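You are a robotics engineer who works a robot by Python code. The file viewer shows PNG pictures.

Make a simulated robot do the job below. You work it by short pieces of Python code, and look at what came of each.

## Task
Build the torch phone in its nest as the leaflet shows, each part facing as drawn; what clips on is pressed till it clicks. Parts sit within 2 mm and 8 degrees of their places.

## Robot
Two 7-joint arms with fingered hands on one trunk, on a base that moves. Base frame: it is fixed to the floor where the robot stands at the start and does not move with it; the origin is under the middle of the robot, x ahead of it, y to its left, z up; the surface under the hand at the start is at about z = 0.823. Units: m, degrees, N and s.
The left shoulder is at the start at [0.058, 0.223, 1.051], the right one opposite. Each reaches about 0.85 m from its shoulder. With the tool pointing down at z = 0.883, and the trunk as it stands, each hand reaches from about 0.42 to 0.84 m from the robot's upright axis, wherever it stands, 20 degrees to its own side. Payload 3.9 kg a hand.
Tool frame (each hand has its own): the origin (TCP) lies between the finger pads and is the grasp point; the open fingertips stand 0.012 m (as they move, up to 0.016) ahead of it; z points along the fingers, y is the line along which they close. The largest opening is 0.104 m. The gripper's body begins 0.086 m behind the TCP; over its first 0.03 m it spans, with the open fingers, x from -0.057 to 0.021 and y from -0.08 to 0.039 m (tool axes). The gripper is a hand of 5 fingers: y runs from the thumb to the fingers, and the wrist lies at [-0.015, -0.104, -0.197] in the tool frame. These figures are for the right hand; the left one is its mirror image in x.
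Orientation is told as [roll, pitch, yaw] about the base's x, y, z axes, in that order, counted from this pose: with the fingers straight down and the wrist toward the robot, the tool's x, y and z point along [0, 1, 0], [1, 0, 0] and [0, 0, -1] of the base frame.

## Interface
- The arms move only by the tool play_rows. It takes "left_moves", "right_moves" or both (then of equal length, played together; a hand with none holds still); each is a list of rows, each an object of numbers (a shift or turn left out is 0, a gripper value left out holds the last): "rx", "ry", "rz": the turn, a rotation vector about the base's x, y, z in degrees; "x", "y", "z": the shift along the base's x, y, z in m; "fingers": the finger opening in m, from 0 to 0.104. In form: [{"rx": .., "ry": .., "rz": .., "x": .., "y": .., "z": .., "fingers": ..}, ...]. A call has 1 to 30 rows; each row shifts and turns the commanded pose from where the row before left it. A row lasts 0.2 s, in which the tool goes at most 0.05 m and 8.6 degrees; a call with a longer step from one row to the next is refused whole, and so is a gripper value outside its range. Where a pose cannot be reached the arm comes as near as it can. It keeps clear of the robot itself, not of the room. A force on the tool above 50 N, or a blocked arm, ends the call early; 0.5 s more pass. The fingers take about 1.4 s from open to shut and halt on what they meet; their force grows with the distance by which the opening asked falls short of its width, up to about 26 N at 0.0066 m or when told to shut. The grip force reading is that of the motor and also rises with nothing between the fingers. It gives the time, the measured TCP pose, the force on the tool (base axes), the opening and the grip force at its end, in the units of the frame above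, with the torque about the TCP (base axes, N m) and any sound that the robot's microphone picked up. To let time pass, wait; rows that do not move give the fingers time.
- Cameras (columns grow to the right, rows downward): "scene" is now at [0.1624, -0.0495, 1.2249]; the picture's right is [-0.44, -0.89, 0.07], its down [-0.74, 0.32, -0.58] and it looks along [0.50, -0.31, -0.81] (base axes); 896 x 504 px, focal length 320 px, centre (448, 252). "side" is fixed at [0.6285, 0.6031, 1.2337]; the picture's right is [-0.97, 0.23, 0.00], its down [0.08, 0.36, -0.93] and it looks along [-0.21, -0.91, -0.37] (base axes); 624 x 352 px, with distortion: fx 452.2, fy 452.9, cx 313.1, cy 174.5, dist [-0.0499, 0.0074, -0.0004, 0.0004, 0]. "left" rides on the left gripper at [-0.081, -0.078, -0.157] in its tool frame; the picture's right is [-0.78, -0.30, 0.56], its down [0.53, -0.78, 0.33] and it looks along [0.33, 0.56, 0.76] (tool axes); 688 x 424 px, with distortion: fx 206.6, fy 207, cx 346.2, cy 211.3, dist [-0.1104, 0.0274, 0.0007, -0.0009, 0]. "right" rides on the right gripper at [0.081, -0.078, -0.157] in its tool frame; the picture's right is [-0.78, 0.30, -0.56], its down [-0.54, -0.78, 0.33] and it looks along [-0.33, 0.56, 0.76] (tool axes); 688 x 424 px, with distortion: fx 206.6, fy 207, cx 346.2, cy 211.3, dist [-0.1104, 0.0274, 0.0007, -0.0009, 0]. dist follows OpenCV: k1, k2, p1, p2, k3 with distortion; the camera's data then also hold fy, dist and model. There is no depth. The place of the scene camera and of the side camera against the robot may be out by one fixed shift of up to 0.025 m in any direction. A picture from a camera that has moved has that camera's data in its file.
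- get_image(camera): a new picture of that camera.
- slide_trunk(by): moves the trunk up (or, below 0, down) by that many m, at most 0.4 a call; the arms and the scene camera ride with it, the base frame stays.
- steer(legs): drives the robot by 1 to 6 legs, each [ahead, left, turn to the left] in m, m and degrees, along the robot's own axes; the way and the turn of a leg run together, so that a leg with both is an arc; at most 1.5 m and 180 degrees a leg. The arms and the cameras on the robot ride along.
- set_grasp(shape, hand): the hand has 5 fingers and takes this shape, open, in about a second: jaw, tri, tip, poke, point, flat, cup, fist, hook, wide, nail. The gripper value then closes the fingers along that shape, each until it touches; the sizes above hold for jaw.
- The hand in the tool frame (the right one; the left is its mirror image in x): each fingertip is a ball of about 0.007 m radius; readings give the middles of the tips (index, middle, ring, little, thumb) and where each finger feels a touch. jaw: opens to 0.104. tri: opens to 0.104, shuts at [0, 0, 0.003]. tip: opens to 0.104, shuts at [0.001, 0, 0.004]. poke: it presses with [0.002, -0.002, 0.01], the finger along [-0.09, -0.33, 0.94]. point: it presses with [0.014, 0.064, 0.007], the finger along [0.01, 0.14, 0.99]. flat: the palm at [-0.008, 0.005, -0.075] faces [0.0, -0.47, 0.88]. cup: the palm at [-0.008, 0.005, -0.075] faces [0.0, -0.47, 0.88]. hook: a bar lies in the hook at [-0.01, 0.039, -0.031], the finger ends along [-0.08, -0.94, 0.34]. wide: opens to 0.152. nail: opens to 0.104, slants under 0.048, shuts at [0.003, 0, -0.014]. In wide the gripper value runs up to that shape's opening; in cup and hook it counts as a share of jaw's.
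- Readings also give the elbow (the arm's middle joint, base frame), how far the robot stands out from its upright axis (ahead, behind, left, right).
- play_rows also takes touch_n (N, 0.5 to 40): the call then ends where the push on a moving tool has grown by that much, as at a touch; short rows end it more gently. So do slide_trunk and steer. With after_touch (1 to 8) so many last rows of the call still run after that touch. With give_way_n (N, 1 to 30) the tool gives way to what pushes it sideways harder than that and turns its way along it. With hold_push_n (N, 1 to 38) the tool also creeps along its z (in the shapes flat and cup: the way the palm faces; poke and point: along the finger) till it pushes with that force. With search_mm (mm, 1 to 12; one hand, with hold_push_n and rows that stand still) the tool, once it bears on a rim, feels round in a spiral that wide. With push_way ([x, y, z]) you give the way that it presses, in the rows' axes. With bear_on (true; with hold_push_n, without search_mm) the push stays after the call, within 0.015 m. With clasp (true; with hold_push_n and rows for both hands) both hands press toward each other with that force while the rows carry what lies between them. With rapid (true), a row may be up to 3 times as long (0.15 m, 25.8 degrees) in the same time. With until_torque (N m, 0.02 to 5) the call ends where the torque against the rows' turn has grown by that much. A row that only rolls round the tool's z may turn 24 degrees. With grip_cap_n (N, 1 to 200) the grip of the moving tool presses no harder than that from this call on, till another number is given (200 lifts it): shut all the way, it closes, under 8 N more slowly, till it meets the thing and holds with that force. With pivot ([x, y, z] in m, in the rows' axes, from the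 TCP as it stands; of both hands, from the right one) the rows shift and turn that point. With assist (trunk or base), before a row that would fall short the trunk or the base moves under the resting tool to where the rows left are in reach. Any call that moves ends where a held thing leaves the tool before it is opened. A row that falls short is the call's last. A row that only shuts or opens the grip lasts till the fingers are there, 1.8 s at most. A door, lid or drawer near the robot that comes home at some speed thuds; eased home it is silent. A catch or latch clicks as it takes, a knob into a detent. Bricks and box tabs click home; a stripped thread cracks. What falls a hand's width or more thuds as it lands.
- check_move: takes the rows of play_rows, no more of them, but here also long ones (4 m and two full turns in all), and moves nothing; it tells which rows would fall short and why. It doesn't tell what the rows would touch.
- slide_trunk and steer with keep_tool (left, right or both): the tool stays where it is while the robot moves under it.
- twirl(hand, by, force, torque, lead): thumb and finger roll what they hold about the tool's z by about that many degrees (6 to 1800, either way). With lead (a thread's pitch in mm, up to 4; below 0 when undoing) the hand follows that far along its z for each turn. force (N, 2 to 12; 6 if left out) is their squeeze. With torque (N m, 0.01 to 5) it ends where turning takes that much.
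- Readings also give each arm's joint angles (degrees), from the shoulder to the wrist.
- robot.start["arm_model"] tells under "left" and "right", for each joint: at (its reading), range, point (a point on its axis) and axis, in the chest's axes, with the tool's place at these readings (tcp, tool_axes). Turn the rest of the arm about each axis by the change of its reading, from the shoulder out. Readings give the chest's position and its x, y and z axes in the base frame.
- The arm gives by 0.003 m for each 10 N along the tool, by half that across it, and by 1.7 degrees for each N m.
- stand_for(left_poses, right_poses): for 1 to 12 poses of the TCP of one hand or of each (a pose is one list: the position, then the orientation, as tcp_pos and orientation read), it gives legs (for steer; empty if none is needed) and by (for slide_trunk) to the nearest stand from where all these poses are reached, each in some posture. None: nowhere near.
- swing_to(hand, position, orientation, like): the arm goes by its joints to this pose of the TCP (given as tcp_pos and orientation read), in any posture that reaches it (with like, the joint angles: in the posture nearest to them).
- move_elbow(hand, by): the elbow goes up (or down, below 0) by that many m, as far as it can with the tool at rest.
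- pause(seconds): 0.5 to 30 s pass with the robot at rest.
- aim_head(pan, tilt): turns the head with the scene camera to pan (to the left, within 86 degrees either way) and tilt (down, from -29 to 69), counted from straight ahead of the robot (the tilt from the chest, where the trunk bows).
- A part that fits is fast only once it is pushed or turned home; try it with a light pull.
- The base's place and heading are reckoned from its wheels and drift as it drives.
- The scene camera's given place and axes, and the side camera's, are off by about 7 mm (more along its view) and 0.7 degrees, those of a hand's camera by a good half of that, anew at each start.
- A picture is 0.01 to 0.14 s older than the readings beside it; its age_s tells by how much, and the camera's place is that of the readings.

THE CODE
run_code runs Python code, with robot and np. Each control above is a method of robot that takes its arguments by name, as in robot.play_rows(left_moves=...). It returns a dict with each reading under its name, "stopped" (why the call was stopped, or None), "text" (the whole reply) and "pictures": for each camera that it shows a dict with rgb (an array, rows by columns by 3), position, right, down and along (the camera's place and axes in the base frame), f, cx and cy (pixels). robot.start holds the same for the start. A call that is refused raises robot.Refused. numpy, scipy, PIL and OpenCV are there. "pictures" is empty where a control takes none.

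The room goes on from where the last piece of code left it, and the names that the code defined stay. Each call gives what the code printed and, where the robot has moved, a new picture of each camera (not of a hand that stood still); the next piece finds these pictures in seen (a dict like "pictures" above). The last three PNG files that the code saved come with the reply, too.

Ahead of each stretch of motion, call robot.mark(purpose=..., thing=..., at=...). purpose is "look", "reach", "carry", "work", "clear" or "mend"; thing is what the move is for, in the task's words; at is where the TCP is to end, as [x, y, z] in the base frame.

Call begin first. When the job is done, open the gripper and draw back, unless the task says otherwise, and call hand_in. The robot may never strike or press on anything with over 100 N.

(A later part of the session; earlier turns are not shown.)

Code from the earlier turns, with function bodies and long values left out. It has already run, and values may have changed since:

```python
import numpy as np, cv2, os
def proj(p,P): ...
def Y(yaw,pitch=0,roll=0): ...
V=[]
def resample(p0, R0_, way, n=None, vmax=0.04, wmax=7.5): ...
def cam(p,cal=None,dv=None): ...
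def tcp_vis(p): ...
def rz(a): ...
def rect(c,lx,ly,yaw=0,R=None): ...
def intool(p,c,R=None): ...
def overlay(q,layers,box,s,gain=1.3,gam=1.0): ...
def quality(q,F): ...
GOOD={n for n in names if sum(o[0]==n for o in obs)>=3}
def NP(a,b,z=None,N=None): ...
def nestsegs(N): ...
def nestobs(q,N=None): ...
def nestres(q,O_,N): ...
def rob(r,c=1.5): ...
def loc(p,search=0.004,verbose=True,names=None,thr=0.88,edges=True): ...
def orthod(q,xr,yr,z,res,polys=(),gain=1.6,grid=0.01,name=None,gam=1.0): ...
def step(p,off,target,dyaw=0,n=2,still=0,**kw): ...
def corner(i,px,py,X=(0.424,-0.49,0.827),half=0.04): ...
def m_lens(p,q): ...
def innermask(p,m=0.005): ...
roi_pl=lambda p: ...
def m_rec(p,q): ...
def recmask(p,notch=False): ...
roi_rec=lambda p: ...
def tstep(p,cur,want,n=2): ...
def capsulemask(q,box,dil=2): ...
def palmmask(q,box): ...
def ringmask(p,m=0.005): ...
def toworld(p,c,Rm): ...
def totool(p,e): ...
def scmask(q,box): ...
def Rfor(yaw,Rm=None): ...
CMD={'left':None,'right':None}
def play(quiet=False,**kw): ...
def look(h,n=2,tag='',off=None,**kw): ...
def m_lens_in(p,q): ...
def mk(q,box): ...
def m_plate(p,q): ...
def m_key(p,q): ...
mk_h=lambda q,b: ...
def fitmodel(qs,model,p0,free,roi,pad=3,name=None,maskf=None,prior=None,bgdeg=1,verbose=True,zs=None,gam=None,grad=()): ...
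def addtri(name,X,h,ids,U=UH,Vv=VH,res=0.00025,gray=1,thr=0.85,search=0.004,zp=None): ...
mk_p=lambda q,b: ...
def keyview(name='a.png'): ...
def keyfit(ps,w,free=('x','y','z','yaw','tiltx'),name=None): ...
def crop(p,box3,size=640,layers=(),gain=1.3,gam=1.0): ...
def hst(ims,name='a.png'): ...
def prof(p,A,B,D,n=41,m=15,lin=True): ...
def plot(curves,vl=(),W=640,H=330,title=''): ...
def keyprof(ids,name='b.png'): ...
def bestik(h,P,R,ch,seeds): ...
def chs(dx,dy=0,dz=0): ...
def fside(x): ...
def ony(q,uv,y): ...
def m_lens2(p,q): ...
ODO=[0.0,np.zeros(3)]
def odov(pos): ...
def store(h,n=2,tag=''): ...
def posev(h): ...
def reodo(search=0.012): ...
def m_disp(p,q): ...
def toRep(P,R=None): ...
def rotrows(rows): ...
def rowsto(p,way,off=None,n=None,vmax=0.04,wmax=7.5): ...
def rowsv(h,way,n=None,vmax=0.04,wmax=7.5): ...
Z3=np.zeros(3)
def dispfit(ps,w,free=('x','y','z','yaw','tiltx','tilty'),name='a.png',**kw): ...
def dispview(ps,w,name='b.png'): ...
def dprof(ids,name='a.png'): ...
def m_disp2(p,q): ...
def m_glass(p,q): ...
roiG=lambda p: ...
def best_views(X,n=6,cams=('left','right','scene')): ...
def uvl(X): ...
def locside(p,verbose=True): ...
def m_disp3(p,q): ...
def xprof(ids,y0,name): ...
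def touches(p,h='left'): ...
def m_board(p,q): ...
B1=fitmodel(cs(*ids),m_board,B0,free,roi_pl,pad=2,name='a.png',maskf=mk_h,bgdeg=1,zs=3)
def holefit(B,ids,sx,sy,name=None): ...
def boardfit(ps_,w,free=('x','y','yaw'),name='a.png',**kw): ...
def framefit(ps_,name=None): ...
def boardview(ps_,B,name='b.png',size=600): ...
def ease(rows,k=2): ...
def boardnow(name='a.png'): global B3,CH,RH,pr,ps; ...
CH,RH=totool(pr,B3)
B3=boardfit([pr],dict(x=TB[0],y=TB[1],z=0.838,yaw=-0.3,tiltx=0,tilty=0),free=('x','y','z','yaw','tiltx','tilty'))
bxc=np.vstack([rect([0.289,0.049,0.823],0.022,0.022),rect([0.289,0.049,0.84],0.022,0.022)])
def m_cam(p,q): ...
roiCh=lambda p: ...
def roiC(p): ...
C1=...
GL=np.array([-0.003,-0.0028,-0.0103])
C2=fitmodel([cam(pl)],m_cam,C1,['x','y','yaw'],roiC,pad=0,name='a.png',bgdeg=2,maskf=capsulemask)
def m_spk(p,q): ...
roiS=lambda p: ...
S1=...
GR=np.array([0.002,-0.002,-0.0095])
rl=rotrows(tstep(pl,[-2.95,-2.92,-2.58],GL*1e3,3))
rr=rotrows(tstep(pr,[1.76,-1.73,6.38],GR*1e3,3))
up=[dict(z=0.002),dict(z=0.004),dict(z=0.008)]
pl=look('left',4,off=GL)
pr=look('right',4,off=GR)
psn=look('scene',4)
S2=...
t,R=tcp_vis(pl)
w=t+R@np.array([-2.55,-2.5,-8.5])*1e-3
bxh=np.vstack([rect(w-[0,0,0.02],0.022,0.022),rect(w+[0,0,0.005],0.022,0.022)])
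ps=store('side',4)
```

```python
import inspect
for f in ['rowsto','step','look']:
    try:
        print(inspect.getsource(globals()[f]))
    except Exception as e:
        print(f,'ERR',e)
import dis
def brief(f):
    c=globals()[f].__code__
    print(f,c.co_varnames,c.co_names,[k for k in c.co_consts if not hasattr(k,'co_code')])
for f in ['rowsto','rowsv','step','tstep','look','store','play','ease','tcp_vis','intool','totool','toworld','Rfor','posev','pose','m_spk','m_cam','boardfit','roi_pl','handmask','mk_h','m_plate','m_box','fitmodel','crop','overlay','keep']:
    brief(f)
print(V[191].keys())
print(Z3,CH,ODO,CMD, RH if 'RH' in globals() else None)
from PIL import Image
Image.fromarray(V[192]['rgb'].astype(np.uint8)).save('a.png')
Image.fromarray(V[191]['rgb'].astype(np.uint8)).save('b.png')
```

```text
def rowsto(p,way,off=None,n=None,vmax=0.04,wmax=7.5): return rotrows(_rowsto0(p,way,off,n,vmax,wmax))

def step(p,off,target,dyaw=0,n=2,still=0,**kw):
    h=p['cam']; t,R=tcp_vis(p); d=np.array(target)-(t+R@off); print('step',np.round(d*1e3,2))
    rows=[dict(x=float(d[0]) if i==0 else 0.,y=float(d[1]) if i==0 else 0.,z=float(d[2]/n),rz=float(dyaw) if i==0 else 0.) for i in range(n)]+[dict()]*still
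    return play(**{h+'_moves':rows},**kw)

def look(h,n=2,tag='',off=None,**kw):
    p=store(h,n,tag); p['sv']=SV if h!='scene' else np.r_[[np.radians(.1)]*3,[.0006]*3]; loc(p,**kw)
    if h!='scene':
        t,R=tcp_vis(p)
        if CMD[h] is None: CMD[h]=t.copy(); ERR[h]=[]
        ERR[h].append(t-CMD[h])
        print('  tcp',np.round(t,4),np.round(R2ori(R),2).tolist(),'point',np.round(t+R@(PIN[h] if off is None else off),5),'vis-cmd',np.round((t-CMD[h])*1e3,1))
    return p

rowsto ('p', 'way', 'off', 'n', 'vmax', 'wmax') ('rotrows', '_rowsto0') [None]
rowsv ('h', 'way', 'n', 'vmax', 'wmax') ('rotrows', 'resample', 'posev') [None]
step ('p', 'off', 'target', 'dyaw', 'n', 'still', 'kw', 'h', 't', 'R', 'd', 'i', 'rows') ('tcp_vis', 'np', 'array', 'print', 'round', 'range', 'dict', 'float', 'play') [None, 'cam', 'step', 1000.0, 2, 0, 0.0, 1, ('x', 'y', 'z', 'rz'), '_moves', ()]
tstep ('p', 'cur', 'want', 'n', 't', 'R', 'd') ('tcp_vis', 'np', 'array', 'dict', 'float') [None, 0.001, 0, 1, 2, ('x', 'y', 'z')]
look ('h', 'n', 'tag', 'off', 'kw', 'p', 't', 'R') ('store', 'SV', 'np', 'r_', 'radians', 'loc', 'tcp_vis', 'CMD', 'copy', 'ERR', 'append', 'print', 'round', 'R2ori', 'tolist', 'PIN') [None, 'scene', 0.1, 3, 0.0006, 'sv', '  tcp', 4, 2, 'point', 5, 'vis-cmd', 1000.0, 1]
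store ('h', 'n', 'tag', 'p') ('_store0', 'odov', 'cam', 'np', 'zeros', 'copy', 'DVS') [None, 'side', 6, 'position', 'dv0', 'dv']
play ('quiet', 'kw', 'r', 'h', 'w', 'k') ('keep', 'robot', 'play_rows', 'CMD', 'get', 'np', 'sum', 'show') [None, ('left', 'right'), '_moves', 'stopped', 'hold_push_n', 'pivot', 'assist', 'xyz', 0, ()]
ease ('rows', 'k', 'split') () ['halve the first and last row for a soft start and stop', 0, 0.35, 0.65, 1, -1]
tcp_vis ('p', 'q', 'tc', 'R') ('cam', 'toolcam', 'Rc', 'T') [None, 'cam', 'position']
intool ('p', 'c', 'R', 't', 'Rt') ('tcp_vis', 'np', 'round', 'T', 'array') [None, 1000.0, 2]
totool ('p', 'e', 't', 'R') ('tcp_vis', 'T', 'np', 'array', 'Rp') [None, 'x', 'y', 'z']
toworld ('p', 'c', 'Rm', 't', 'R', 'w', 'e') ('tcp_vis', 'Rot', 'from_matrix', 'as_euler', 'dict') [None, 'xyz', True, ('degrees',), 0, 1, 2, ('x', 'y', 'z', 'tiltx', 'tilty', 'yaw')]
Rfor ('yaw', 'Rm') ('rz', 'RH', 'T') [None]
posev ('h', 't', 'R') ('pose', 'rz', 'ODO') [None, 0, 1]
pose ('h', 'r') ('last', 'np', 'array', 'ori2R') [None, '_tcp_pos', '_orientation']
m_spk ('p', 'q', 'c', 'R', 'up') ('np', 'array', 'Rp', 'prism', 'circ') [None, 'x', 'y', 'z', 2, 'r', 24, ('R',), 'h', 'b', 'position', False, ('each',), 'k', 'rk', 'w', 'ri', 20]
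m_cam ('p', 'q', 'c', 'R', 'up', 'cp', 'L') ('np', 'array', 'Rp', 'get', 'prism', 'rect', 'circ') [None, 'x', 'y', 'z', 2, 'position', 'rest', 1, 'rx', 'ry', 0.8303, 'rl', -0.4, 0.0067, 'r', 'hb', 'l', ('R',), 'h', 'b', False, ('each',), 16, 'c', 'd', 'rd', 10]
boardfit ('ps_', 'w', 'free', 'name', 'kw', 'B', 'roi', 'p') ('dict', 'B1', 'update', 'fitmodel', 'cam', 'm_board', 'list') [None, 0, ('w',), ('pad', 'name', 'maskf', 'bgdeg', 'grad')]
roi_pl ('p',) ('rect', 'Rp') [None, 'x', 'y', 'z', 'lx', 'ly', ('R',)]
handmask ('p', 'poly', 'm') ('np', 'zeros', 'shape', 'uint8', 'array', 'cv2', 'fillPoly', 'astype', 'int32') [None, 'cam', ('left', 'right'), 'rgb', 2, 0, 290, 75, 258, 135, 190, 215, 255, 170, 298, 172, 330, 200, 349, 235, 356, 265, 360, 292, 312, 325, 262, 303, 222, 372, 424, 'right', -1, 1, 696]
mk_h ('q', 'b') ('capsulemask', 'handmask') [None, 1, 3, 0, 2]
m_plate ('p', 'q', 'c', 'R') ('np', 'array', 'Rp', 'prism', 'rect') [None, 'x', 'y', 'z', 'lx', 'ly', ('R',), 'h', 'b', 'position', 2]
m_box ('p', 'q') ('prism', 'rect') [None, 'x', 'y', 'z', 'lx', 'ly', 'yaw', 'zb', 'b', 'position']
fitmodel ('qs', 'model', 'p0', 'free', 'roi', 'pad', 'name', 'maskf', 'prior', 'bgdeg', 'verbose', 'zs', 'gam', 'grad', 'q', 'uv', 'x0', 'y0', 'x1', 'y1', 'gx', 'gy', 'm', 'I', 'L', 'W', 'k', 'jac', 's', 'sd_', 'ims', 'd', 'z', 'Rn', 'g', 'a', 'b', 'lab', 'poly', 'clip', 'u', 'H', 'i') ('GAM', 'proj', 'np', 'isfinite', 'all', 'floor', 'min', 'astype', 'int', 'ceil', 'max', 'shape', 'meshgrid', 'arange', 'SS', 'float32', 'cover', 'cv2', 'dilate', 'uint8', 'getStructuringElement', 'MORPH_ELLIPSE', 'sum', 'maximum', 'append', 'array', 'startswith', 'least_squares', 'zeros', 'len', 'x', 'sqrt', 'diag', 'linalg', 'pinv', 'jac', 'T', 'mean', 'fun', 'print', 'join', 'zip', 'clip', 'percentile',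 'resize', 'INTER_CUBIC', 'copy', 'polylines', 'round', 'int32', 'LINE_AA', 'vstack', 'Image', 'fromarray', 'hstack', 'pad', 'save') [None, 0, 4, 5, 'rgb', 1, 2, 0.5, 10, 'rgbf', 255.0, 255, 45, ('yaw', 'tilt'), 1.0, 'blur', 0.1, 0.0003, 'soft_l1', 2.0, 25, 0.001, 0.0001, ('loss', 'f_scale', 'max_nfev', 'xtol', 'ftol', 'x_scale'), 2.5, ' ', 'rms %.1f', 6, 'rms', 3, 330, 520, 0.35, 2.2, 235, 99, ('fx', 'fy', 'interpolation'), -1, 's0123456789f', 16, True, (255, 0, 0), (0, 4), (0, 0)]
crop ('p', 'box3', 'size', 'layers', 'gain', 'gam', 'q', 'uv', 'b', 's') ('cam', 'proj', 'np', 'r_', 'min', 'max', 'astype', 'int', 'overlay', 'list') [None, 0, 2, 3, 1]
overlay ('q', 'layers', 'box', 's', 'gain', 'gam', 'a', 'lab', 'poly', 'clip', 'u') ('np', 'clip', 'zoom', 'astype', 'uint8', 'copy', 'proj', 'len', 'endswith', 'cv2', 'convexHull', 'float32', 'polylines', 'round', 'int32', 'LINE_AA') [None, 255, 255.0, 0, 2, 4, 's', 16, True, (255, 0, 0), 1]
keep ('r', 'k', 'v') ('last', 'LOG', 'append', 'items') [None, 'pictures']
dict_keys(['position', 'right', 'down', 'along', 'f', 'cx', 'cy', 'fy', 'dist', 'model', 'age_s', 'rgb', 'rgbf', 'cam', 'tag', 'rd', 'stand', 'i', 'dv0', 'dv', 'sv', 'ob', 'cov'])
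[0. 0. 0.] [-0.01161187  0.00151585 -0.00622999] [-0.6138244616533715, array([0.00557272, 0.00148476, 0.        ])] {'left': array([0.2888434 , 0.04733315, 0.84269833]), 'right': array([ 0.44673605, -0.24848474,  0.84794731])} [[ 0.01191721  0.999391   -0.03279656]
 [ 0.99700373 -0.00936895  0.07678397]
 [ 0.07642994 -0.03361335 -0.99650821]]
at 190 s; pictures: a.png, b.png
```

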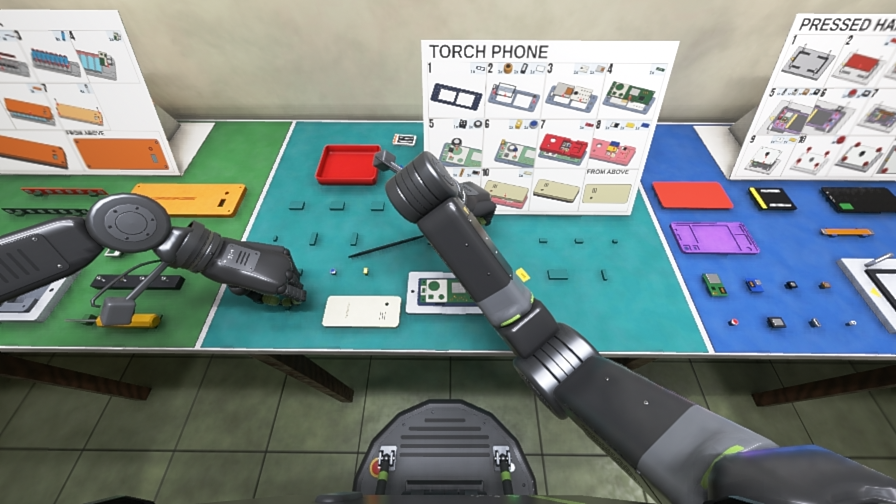

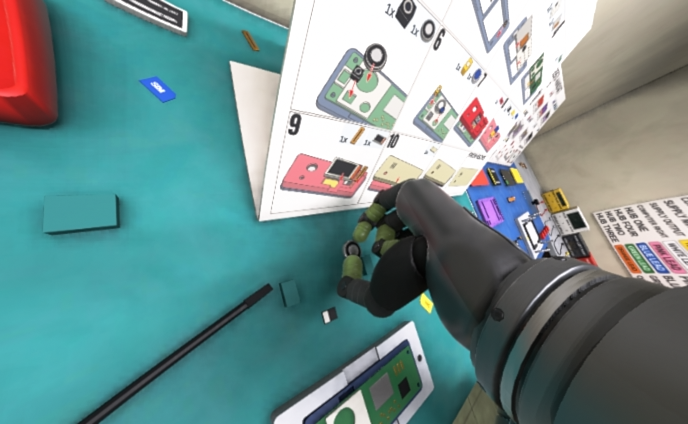

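```python
def bpt(B,x,y,z=0): return np.array([B['x'],B['y'],B['z']])+rz(B['yaw'])@[x,y,z]
PS=bpt(B3,B1['px1'],B1['py1']); PC=bpt(B3,B1['px2'],B1['py2']); print(PS,PC)
OS=np.array([2.25,-0.85,-9.05])*1e-3
rows=ease(rowsto(pr,[([0.40,-0.232,0.858],Y(-5)),([PS[0],PS[1],0.852],Y(55))],off=OS,vmax=0.02,wmax=7.5))
print(len(rows)); r=robot.check_move(right_moves=rows); print(r['text'])
```

```text
[ 0.32504343 -0.20021079  0.83845024] [ 0.30408449 -0.19521364  0.83845024]
15
every row is in reach
right fingertips at the last pose, as now bent (base frame): [[0.329, -0.184, 0.856], [0.329, -0.205, 0.896], [0.341, -0.216, 0.904], [0.349, -0.224, 0.91], [0.313, -0.209, 0.858]]
at 190 s; pictures: scene, side
```

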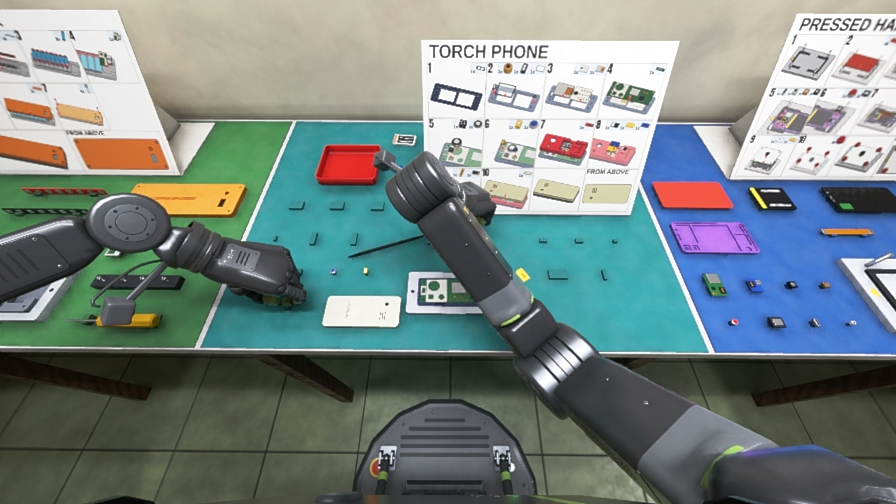

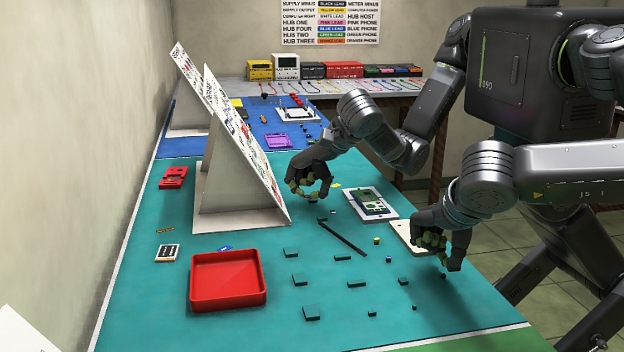

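```python
robot.mark(purpose='carry',thing='speaker',at=[0.325,-0.200,0.834])
r=play(right_moves=rows)
pr=look('right',2,off=OS); psn=look('scene',2)
Sx=dict(S2); Sx.update(toworld(pr,OS,np.diag([1,-1,-1.]))); Sx['yaw']=0
bx=np.vstack([rect([0.318,-0.20,0.838],0.06,0.06),rect([0.318,-0.20,0.853],0.06,0.06)])
hst([crop(p,bx,gam=0.7,gain=1.0,size=620,layers=[l for l in m_board(B3,cam(p)) if l[0] in('w','ws')]+[l for l in m_spk(Sx,cam(p)) if l[0] in 'bw']) for p in (pr,psn)],'a.png')
```

```text
t=193.7 stopped=None
 right pos [0.324, -0.1975, 0.8436] ori [-0.4, 0.2, 55.4] F [0.2, 0.0, -0.3] meanF None gap 0.0129 grip 3.1
   tips [0.0029, 0.0139, -0.0137] [0.0024, -0.0158, -0.0153] touch [[0.0009, 0.0091, -0.0066], None, None, None, [0.0007, -0.011, -0.0066]]
view 194 right n 5 med 0.13 max 0.23 edges 64 0.08 [-0.16 -0.02 -0.79] [ 2.  -0.4  0.5] ['screwL', 'screwR', 'covhole', 'covgrill', 'spudL']
  tcp [ 0.3273 -0.2012  0.8426] [-0.49, 0.44, 54.69] point [ 0.32492 -0.20048  0.85166] vis-cmd [ 3.  -1.2 -3.6]
view 195 scene n 29 med 0.07 max 0.46 edges 57 0.11 [-0.07  0.06 -0.59] [3.1 1.1 0.1] ['screwL', 'screwR', 'covhole', 'spudL']
at 194 s; pictures: scene, right, side, a.png
```

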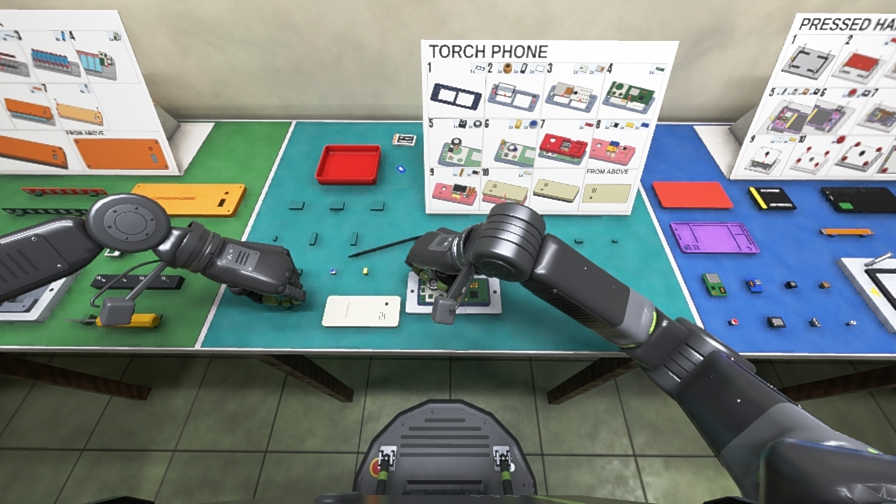

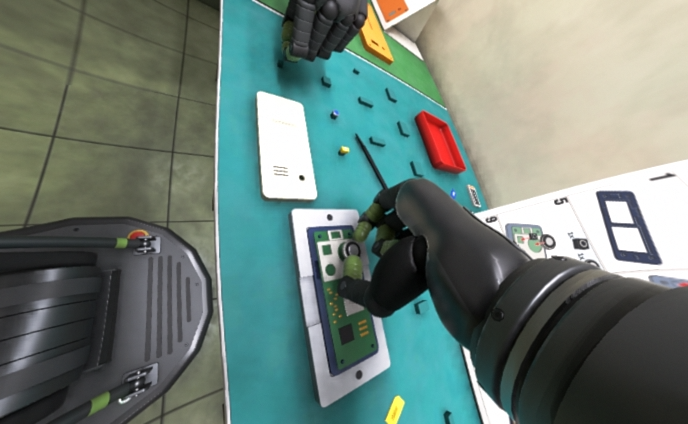

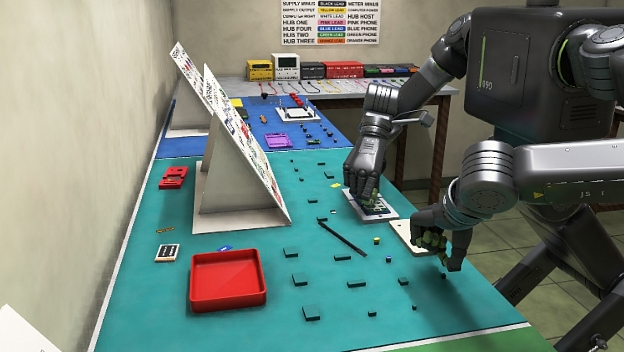

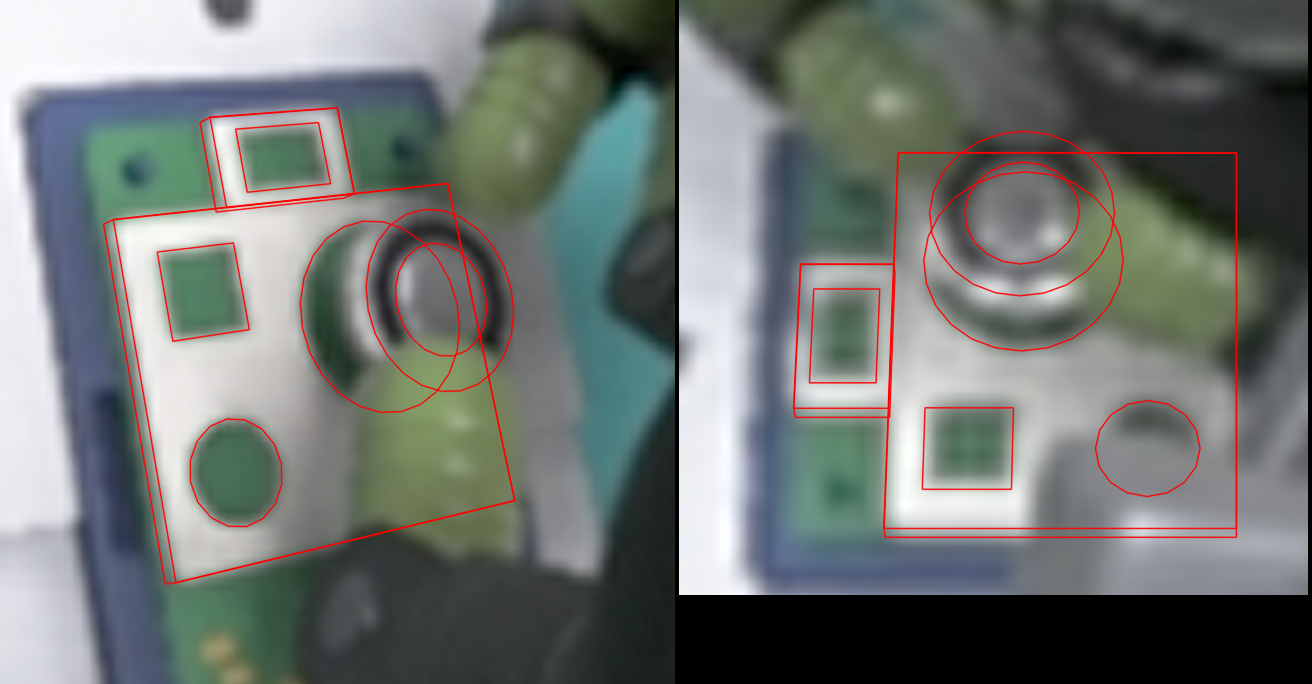

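```python
rows=[dict(x=0.0001,y=0.00025,z=-0.003),dict(z=-0.003)]+[dict(z=-0.001)]*5+[dict()]
r=play(right_moves=rows,touch_n=2.0)
pr=look('right',2,off=OS); psn=look('scene',2)
def vspk(ps_,c=None):
    Sx=dict(S2); Sx.update(toworld(pr,OS,np.diag([1,-1,-1.])) if c is None else dict(x=c[0],y=c[1],z=c[2])); Sx['yaw']=0
    bx=np.vstack([rect([0.318,-0.20,0.838],0.05,0.05),rect([0.318,-0.20,0.846],0.05,0.05)])
    hst([crop(p,bx,gam=0.7,gain=1.0,size=620,layers=[l for l in m_board(B3,cam(p)) if l[0] in('w','ws')]+[l for l in m_spk(Sx,cam(p)) if l[0] in 'w']) for p in ps_],'a.png')
vspk([pr,psn])
```

```text
t=195.7 stopped=stopped in row 8 (right hand): the force on the tool changed by as much as was asked; the commanded pose now lies on the row's line, as far along as the tool got
 right pos [0.3246, -0.1977, 0.8333] ori [-0.3, 0.4, 55.7] F [-0.7, 0.0, -0.6] meanF None gap 0.0133 grip 3.4
   tips [0.0029, 0.0139, -0.0137] [0.0024, -0.0158, -0.0153] touch [[0.001, 0.0093, -0.0076], None, None, None, [0.0004, -0.0108, -0.0074]]
 stopped in row 8 (right hand): the force on the tool changed by as much as was asked; the commanded pose now lies on the row's line, as far along as the tool got
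view 196 right n 6 med 0.16 max 0.44 edges 64 0.10 [-0.23 -0.02 -0.67] [ 3.1  0.7 -0.1] ['screwL', 'screwR', 'covhole', 'covgrill', 'spudL']
  tcp [ 0.3275 -0.2006  0.8333] [-0.36, 0.57, 55.14] point [ 0.32516 -0.19993  0.84232] vis-cmd [0. 0. 0.]
view 197 scene n 30 med 0.08 max 0.79 edges 55 0.13 [-0.07  0.05 -0.6 ] [3.  1.  0.1] ['screwL', 'screwR', 'covhole', 'spudL', 'spudR']
at 196 s; pictures: scene, right, side, a.png
```

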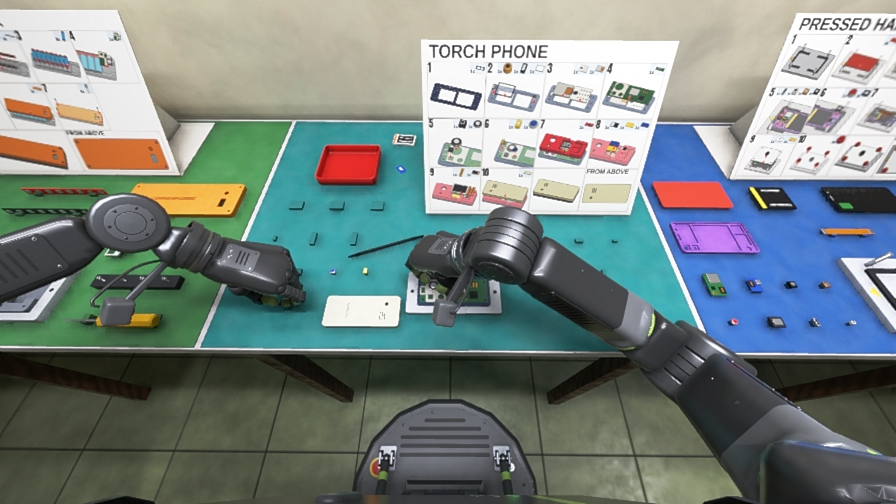

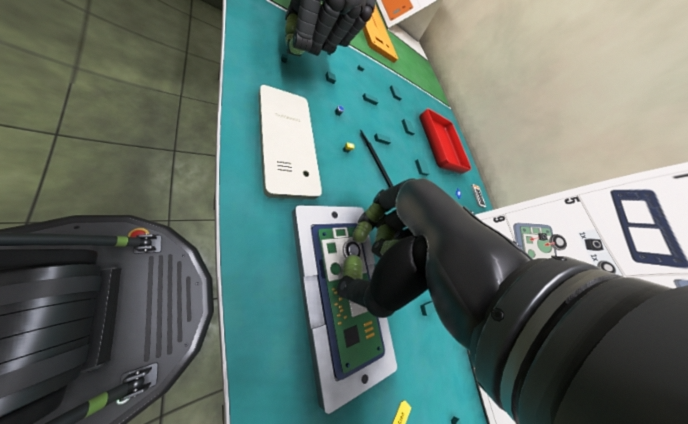

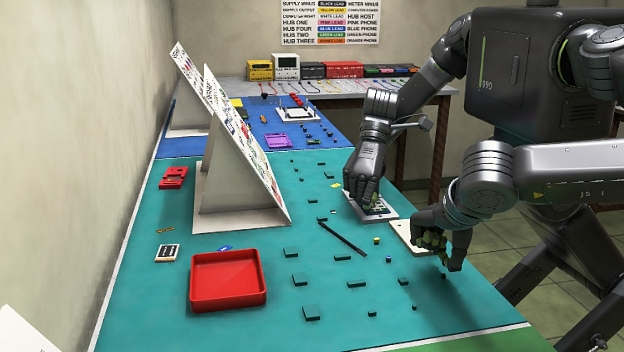

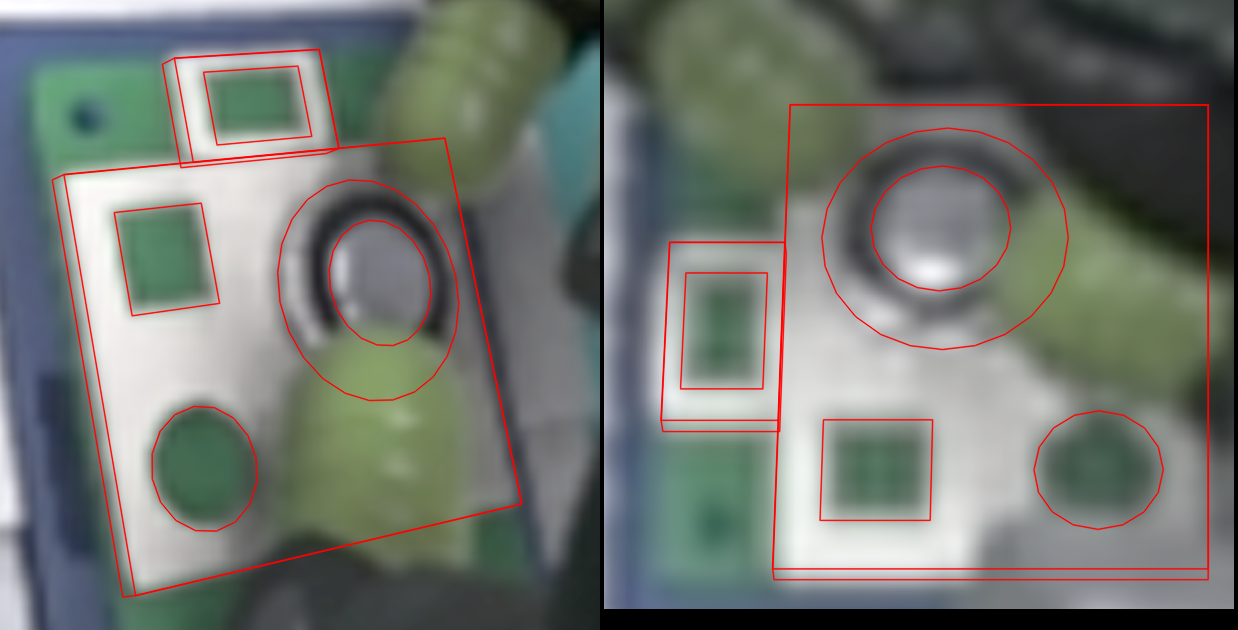

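```python
robot.mark(purpose='clear',thing='speaker',at=[0.30,-0.46,0.92])
t,R=posev('right')
rows=[dict(fingers=0.021,z=0.0004),dict(),dict(z=0.004),dict(z=0.010),dict(z=0.014)]
p0=t+[0,0,0.0284]
rows+=rotrows(resample(p0,R,[(p0+[0,-0.03,0.025],Y(55)),([0.30,-0.46,0.92],Y(40))],vmax=0.04))
print(len(rows))
r=play(right_moves=rows)
psn=look('scene',3); pr=look('right',2,off=Z3); pl=look('left',2,off=Z3)
vspk([psn],c=PS+[0,0,0.0039])
```

```text
12
t=199.9 stopped=None
 right pos [0.2992, -0.4581, 0.9209] ori [-0.1, 0.0, 40.7] F [0.1, -0.1, -0.8] meanF None gap 0.0209 grip 0.1
   tips [0.0019, 0.0176, -0.0124] [0.0022, -0.0191, -0.0148] touch None
view 198 scene n 33 med 0.07 max 0.61 edges 80 0.11 [-0.04  0.   -0.59] [ 2.6  0.8 -0.2] ['screwL', 'screwR', 'covhole', 'simY', 'sd', 'spudL', 'spudR']
view 199 right n 24 med 0.08 max 0.19 edges 80 0.07 [ 0.01 -0.01 -0.47] [ 0.5 -1.4 -0.4] ['screwL', 'screwR', 'covhole', 'simY', 'sd']
  tcp [ 0.2994 -0.4614  0.92  ] [-0.09, -0.07, 40.3] point [ 0.29942 -0.46137  0.92004] vis-cmd [-2.8 -0.1  0.1]
view 200 left n 17 med 0.08 max 0.27 edges 80 0.15 [-0.04 -0.   -0.5 ] [ 5.  -2.4 -0.6] ['screwL', 'covhole']
  tcp [0.2907 0.0455 0.8432] [0.14, -0.05, -90.61] point [0.29071 0.04545 0.84319] vis-cmd [ 1.9 -1.9  0.5]
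at 200 s; pictures: scene, right, side, a.png
```

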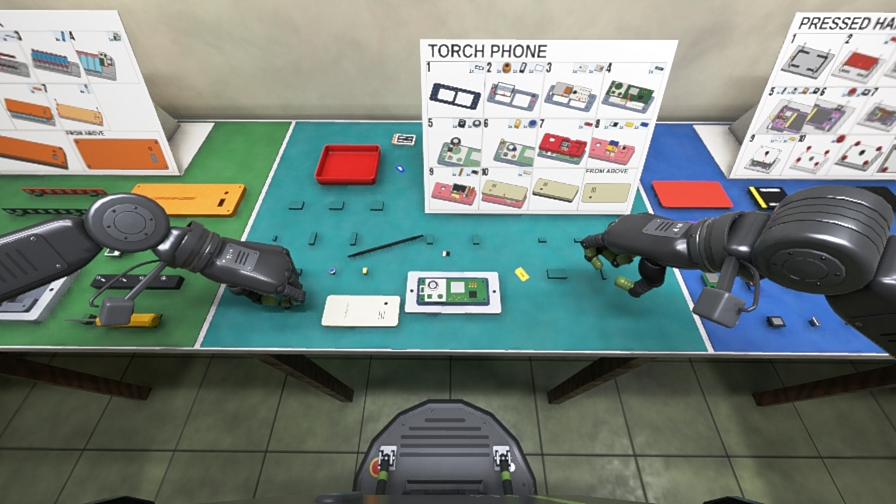

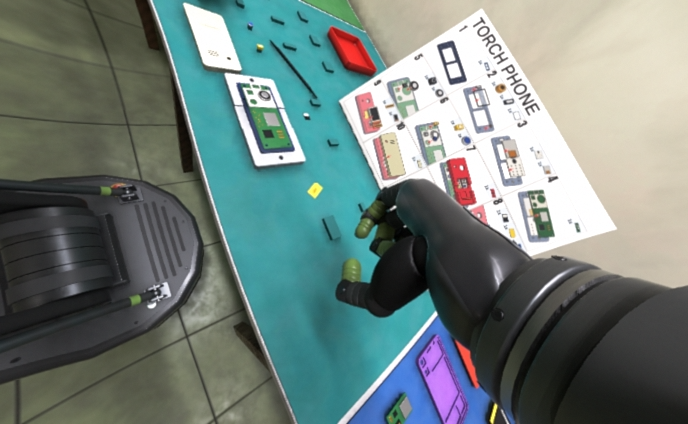

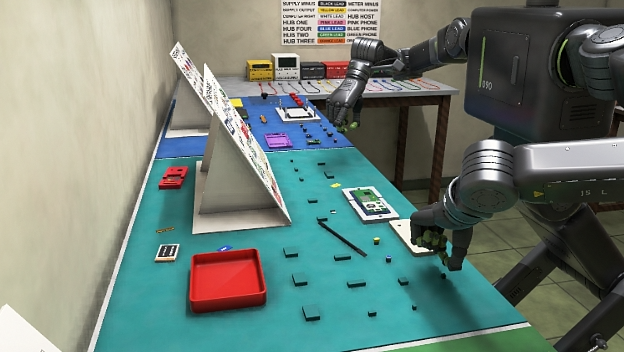

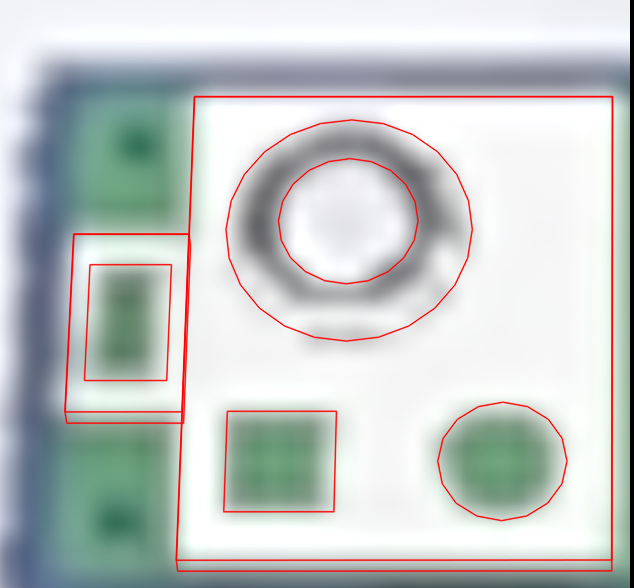

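```python
robot.mark(purpose='carry',thing='camera',at=[0.3065,-0.1976,0.835])
OC=np.array([-2.7,-2.4,-8.5])*1e-3
rows=ease(rowsto(pl,[([0.298,-0.08,0.857],Y(-90)),([PC[0],PC[1],0.8505],Y(-89.9))],off=OC,vmax=0.028))
print(len(rows))
r=play(left_moves=rows+[dict()])
pl=look('left',3,off=OC); psn=look('scene',4)
def vcam(ps_,c=None,name='a.png',half=0.02):
    Cx=dict(C1); Cx.update(rest=0,l=0.0082,h=0.0038,hb=0.0013); Cx.update(toworld(pl,OC,np.diag([1,-1,-1.])) if c is None else c)
    bx=np.vstack([rect([PC[0],PC[1],0.838],2*half,2*half),rect([PC[0],PC[1],0.850],2*half,2*half)])
    hst([crop(p,bx,gam=0.7,gain=1.0,size=620,layers=[l for l in m_board(B3,cam(p)) if l[0] in('w','ws')]+[l for l in m_cam(Cx,cam(p)) if l[0] in ('b','bs','c')]) for p in ps_],name)
    hst([crop(p,bx,gam=0.7,gain=1.0,size=620) for p in ps_],'b.png')
vcam([pl,psn])
```

```text
11
t=203.3 stopped=None
 left pos [0.3056, -0.1926, 0.8429] ori [0.1, 0.0, -89.9] F [0.9, 0.4, -0.2] meanF None gap 0.0026 grip 3.0
   tips [-0.0038, 0.007, -0.014] [-0.0028, -0.0116, -0.0145] touch [[-0.0003, 0.0009, -0.0077], None, None, None, [0.001, -0.0072, -0.0071]]
view 201 left n 11 med 0.16 max 0.28 edges 50 0.07 [ 0.12 -0.16 -0.55] [ 1.9 -2.5 -0.3] ['screwR', 'covhole', 'covgrill', 'spudR']
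  tcp [ 0.3087 -0.1964  0.8416] [0.18, 0.1, -90.1] point [ 0.30599 -0.19406  0.85007] vis-cmd [ 1.2 -0.9  0.1]
view 202 scene n 30 med 0.06 max 0.66 edges 58 0.15 [-0.04  0.03 -0.59] [ 2.9  0.8 -0.1] ['screwR', 'covhole', 'simY']
at 203 s; pictures: scene, left, side, a.png, b.png
```

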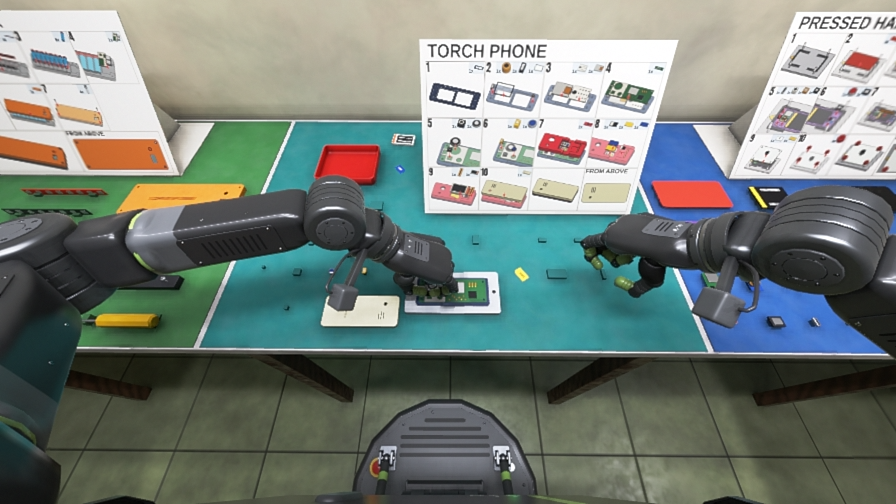

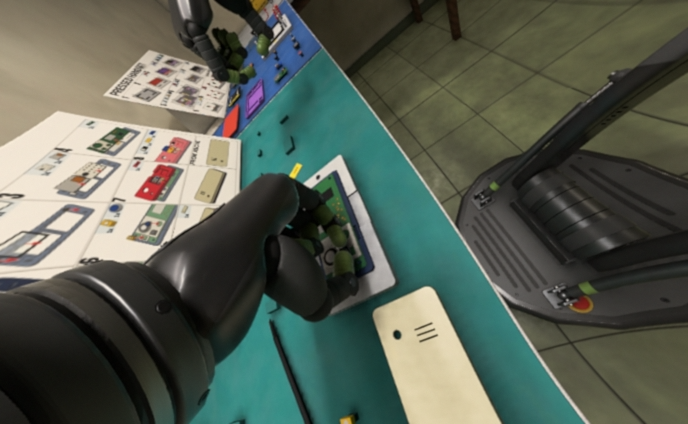

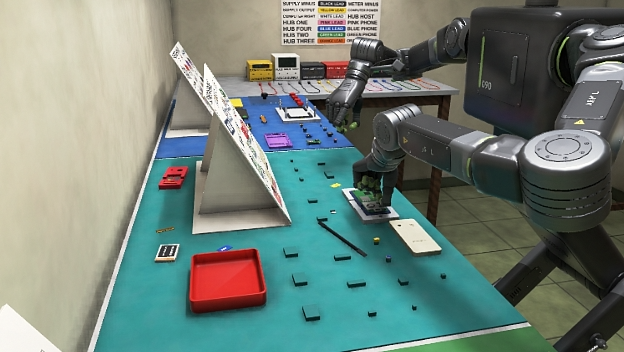

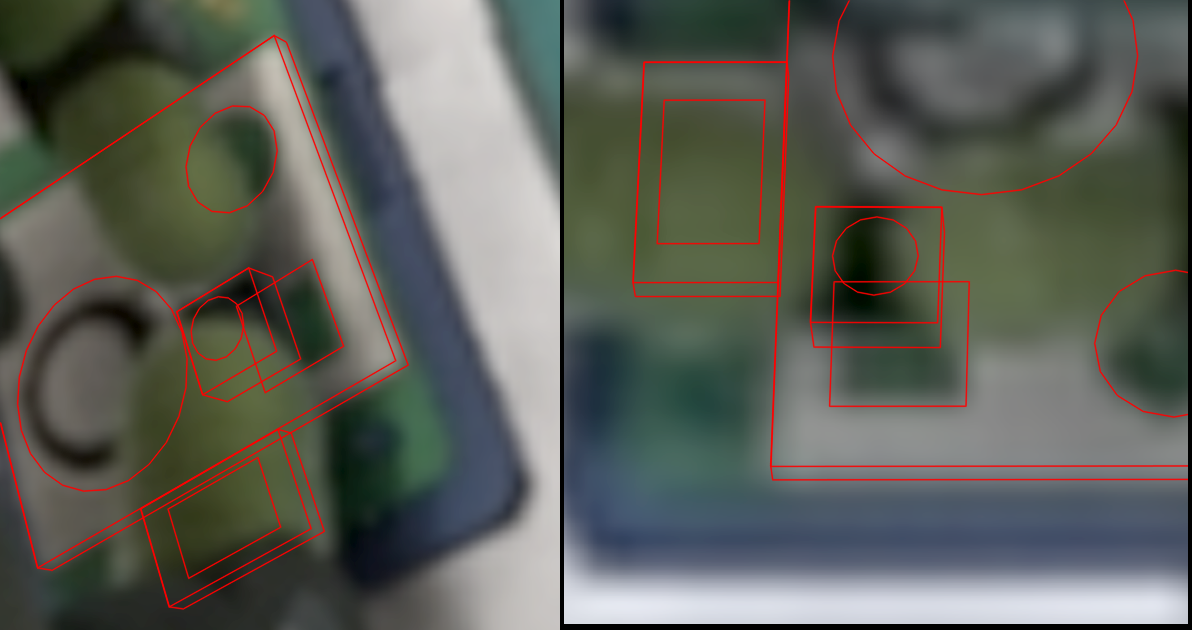

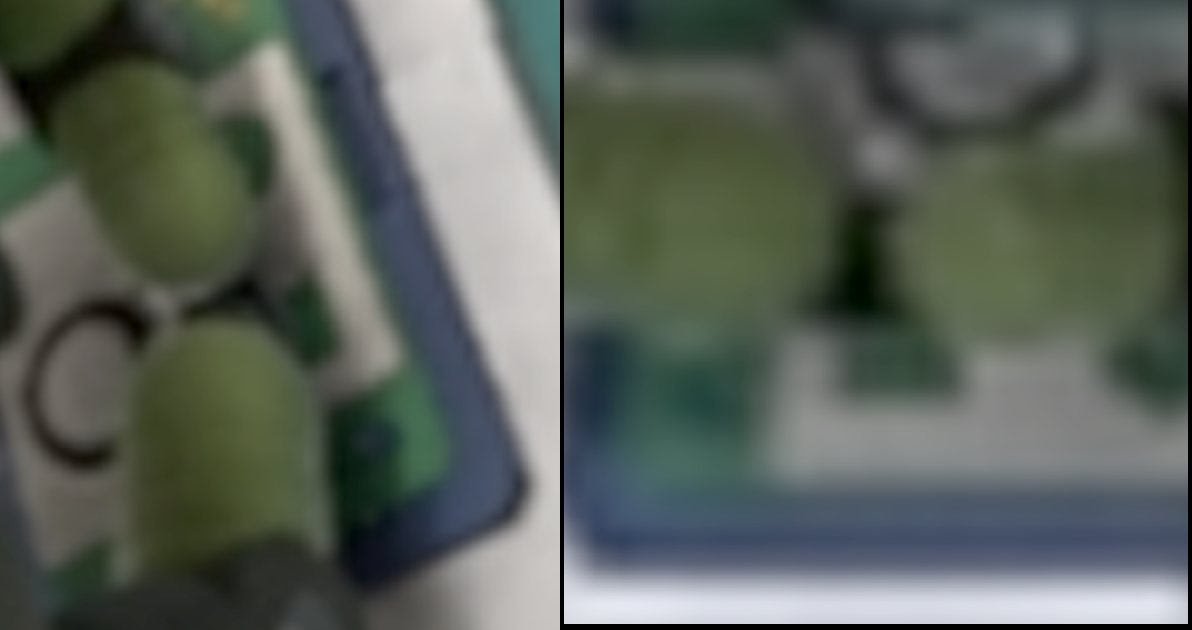

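```python
T=[];F=[]
for i in range(6):
    r=robot.get_image(camera='left')
    if 'left_touch' in r: T.append([r['left_touch'][0],r['left_touch'][4]]); F.append([r['left_fingertips'][0],r['left_fingertips'][4]])
print(r.keys())
if T: print(np.round(np.array(T)*1e3,1).tolist(), np.round(np.mean(T,0)*1e3,2), np.round(np.mean(F,0)*1e3,2))
pl=look('left',10,off=OC); psn=look('scene',10)
bx=np.vstack([rect([PC[0]+0.002,PC[1],0.840],0.02,0.02),rect([PC[0]+0.002,PC[1],0.850],0.02,0.02)])
hst([crop(p,bx,gam=0.6,gain=1.5,size=620) for p in (pl,psn,V[190])],'a.png')
def zoomtool(p,c,half=14,s=22,gam=0.6,gain=1.5):
    q=cam(p); t,R=tcp_vis(p); uv=proj(q,np.array([t+R@c]))[0]; x0,y0=int(uv[0]-half),int(uv[1]-half)
    return overlay(q,[],np.array([x0,y0,x0+2*half,y0+2*half]),s,gain,gam)
hst([zoomtool(V[i],OC) for i in (190,200,pl['i'])],'b.png')
```

```text
dict_keys(['stopped', 'text', 'taken', 'pictures'])
view 203 left n 11 med 0.16 max 0.28 edges 50 0.08 [ 0.12 -0.16 -0.55] [ 1.9 -2.5 -0.3] ['screwR', 'covhole', 'covgrill', 'spudR']
  tcp [ 0.3087 -0.1964  0.8416] [0.18, 0.1, -90.1] point [ 0.30599 -0.19406  0.85008] vis-cmd [ 1.2 -0.9  0.1]
view 204 scene n 30 med 0.06 max 0.65 edges 58 0.15 [-0.04  0.03 -0.59] [ 2.9  0.8 -0.1] ['screwR', 'covhole', 'simY']
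at 203 s; pictures: a.png, b.png
```

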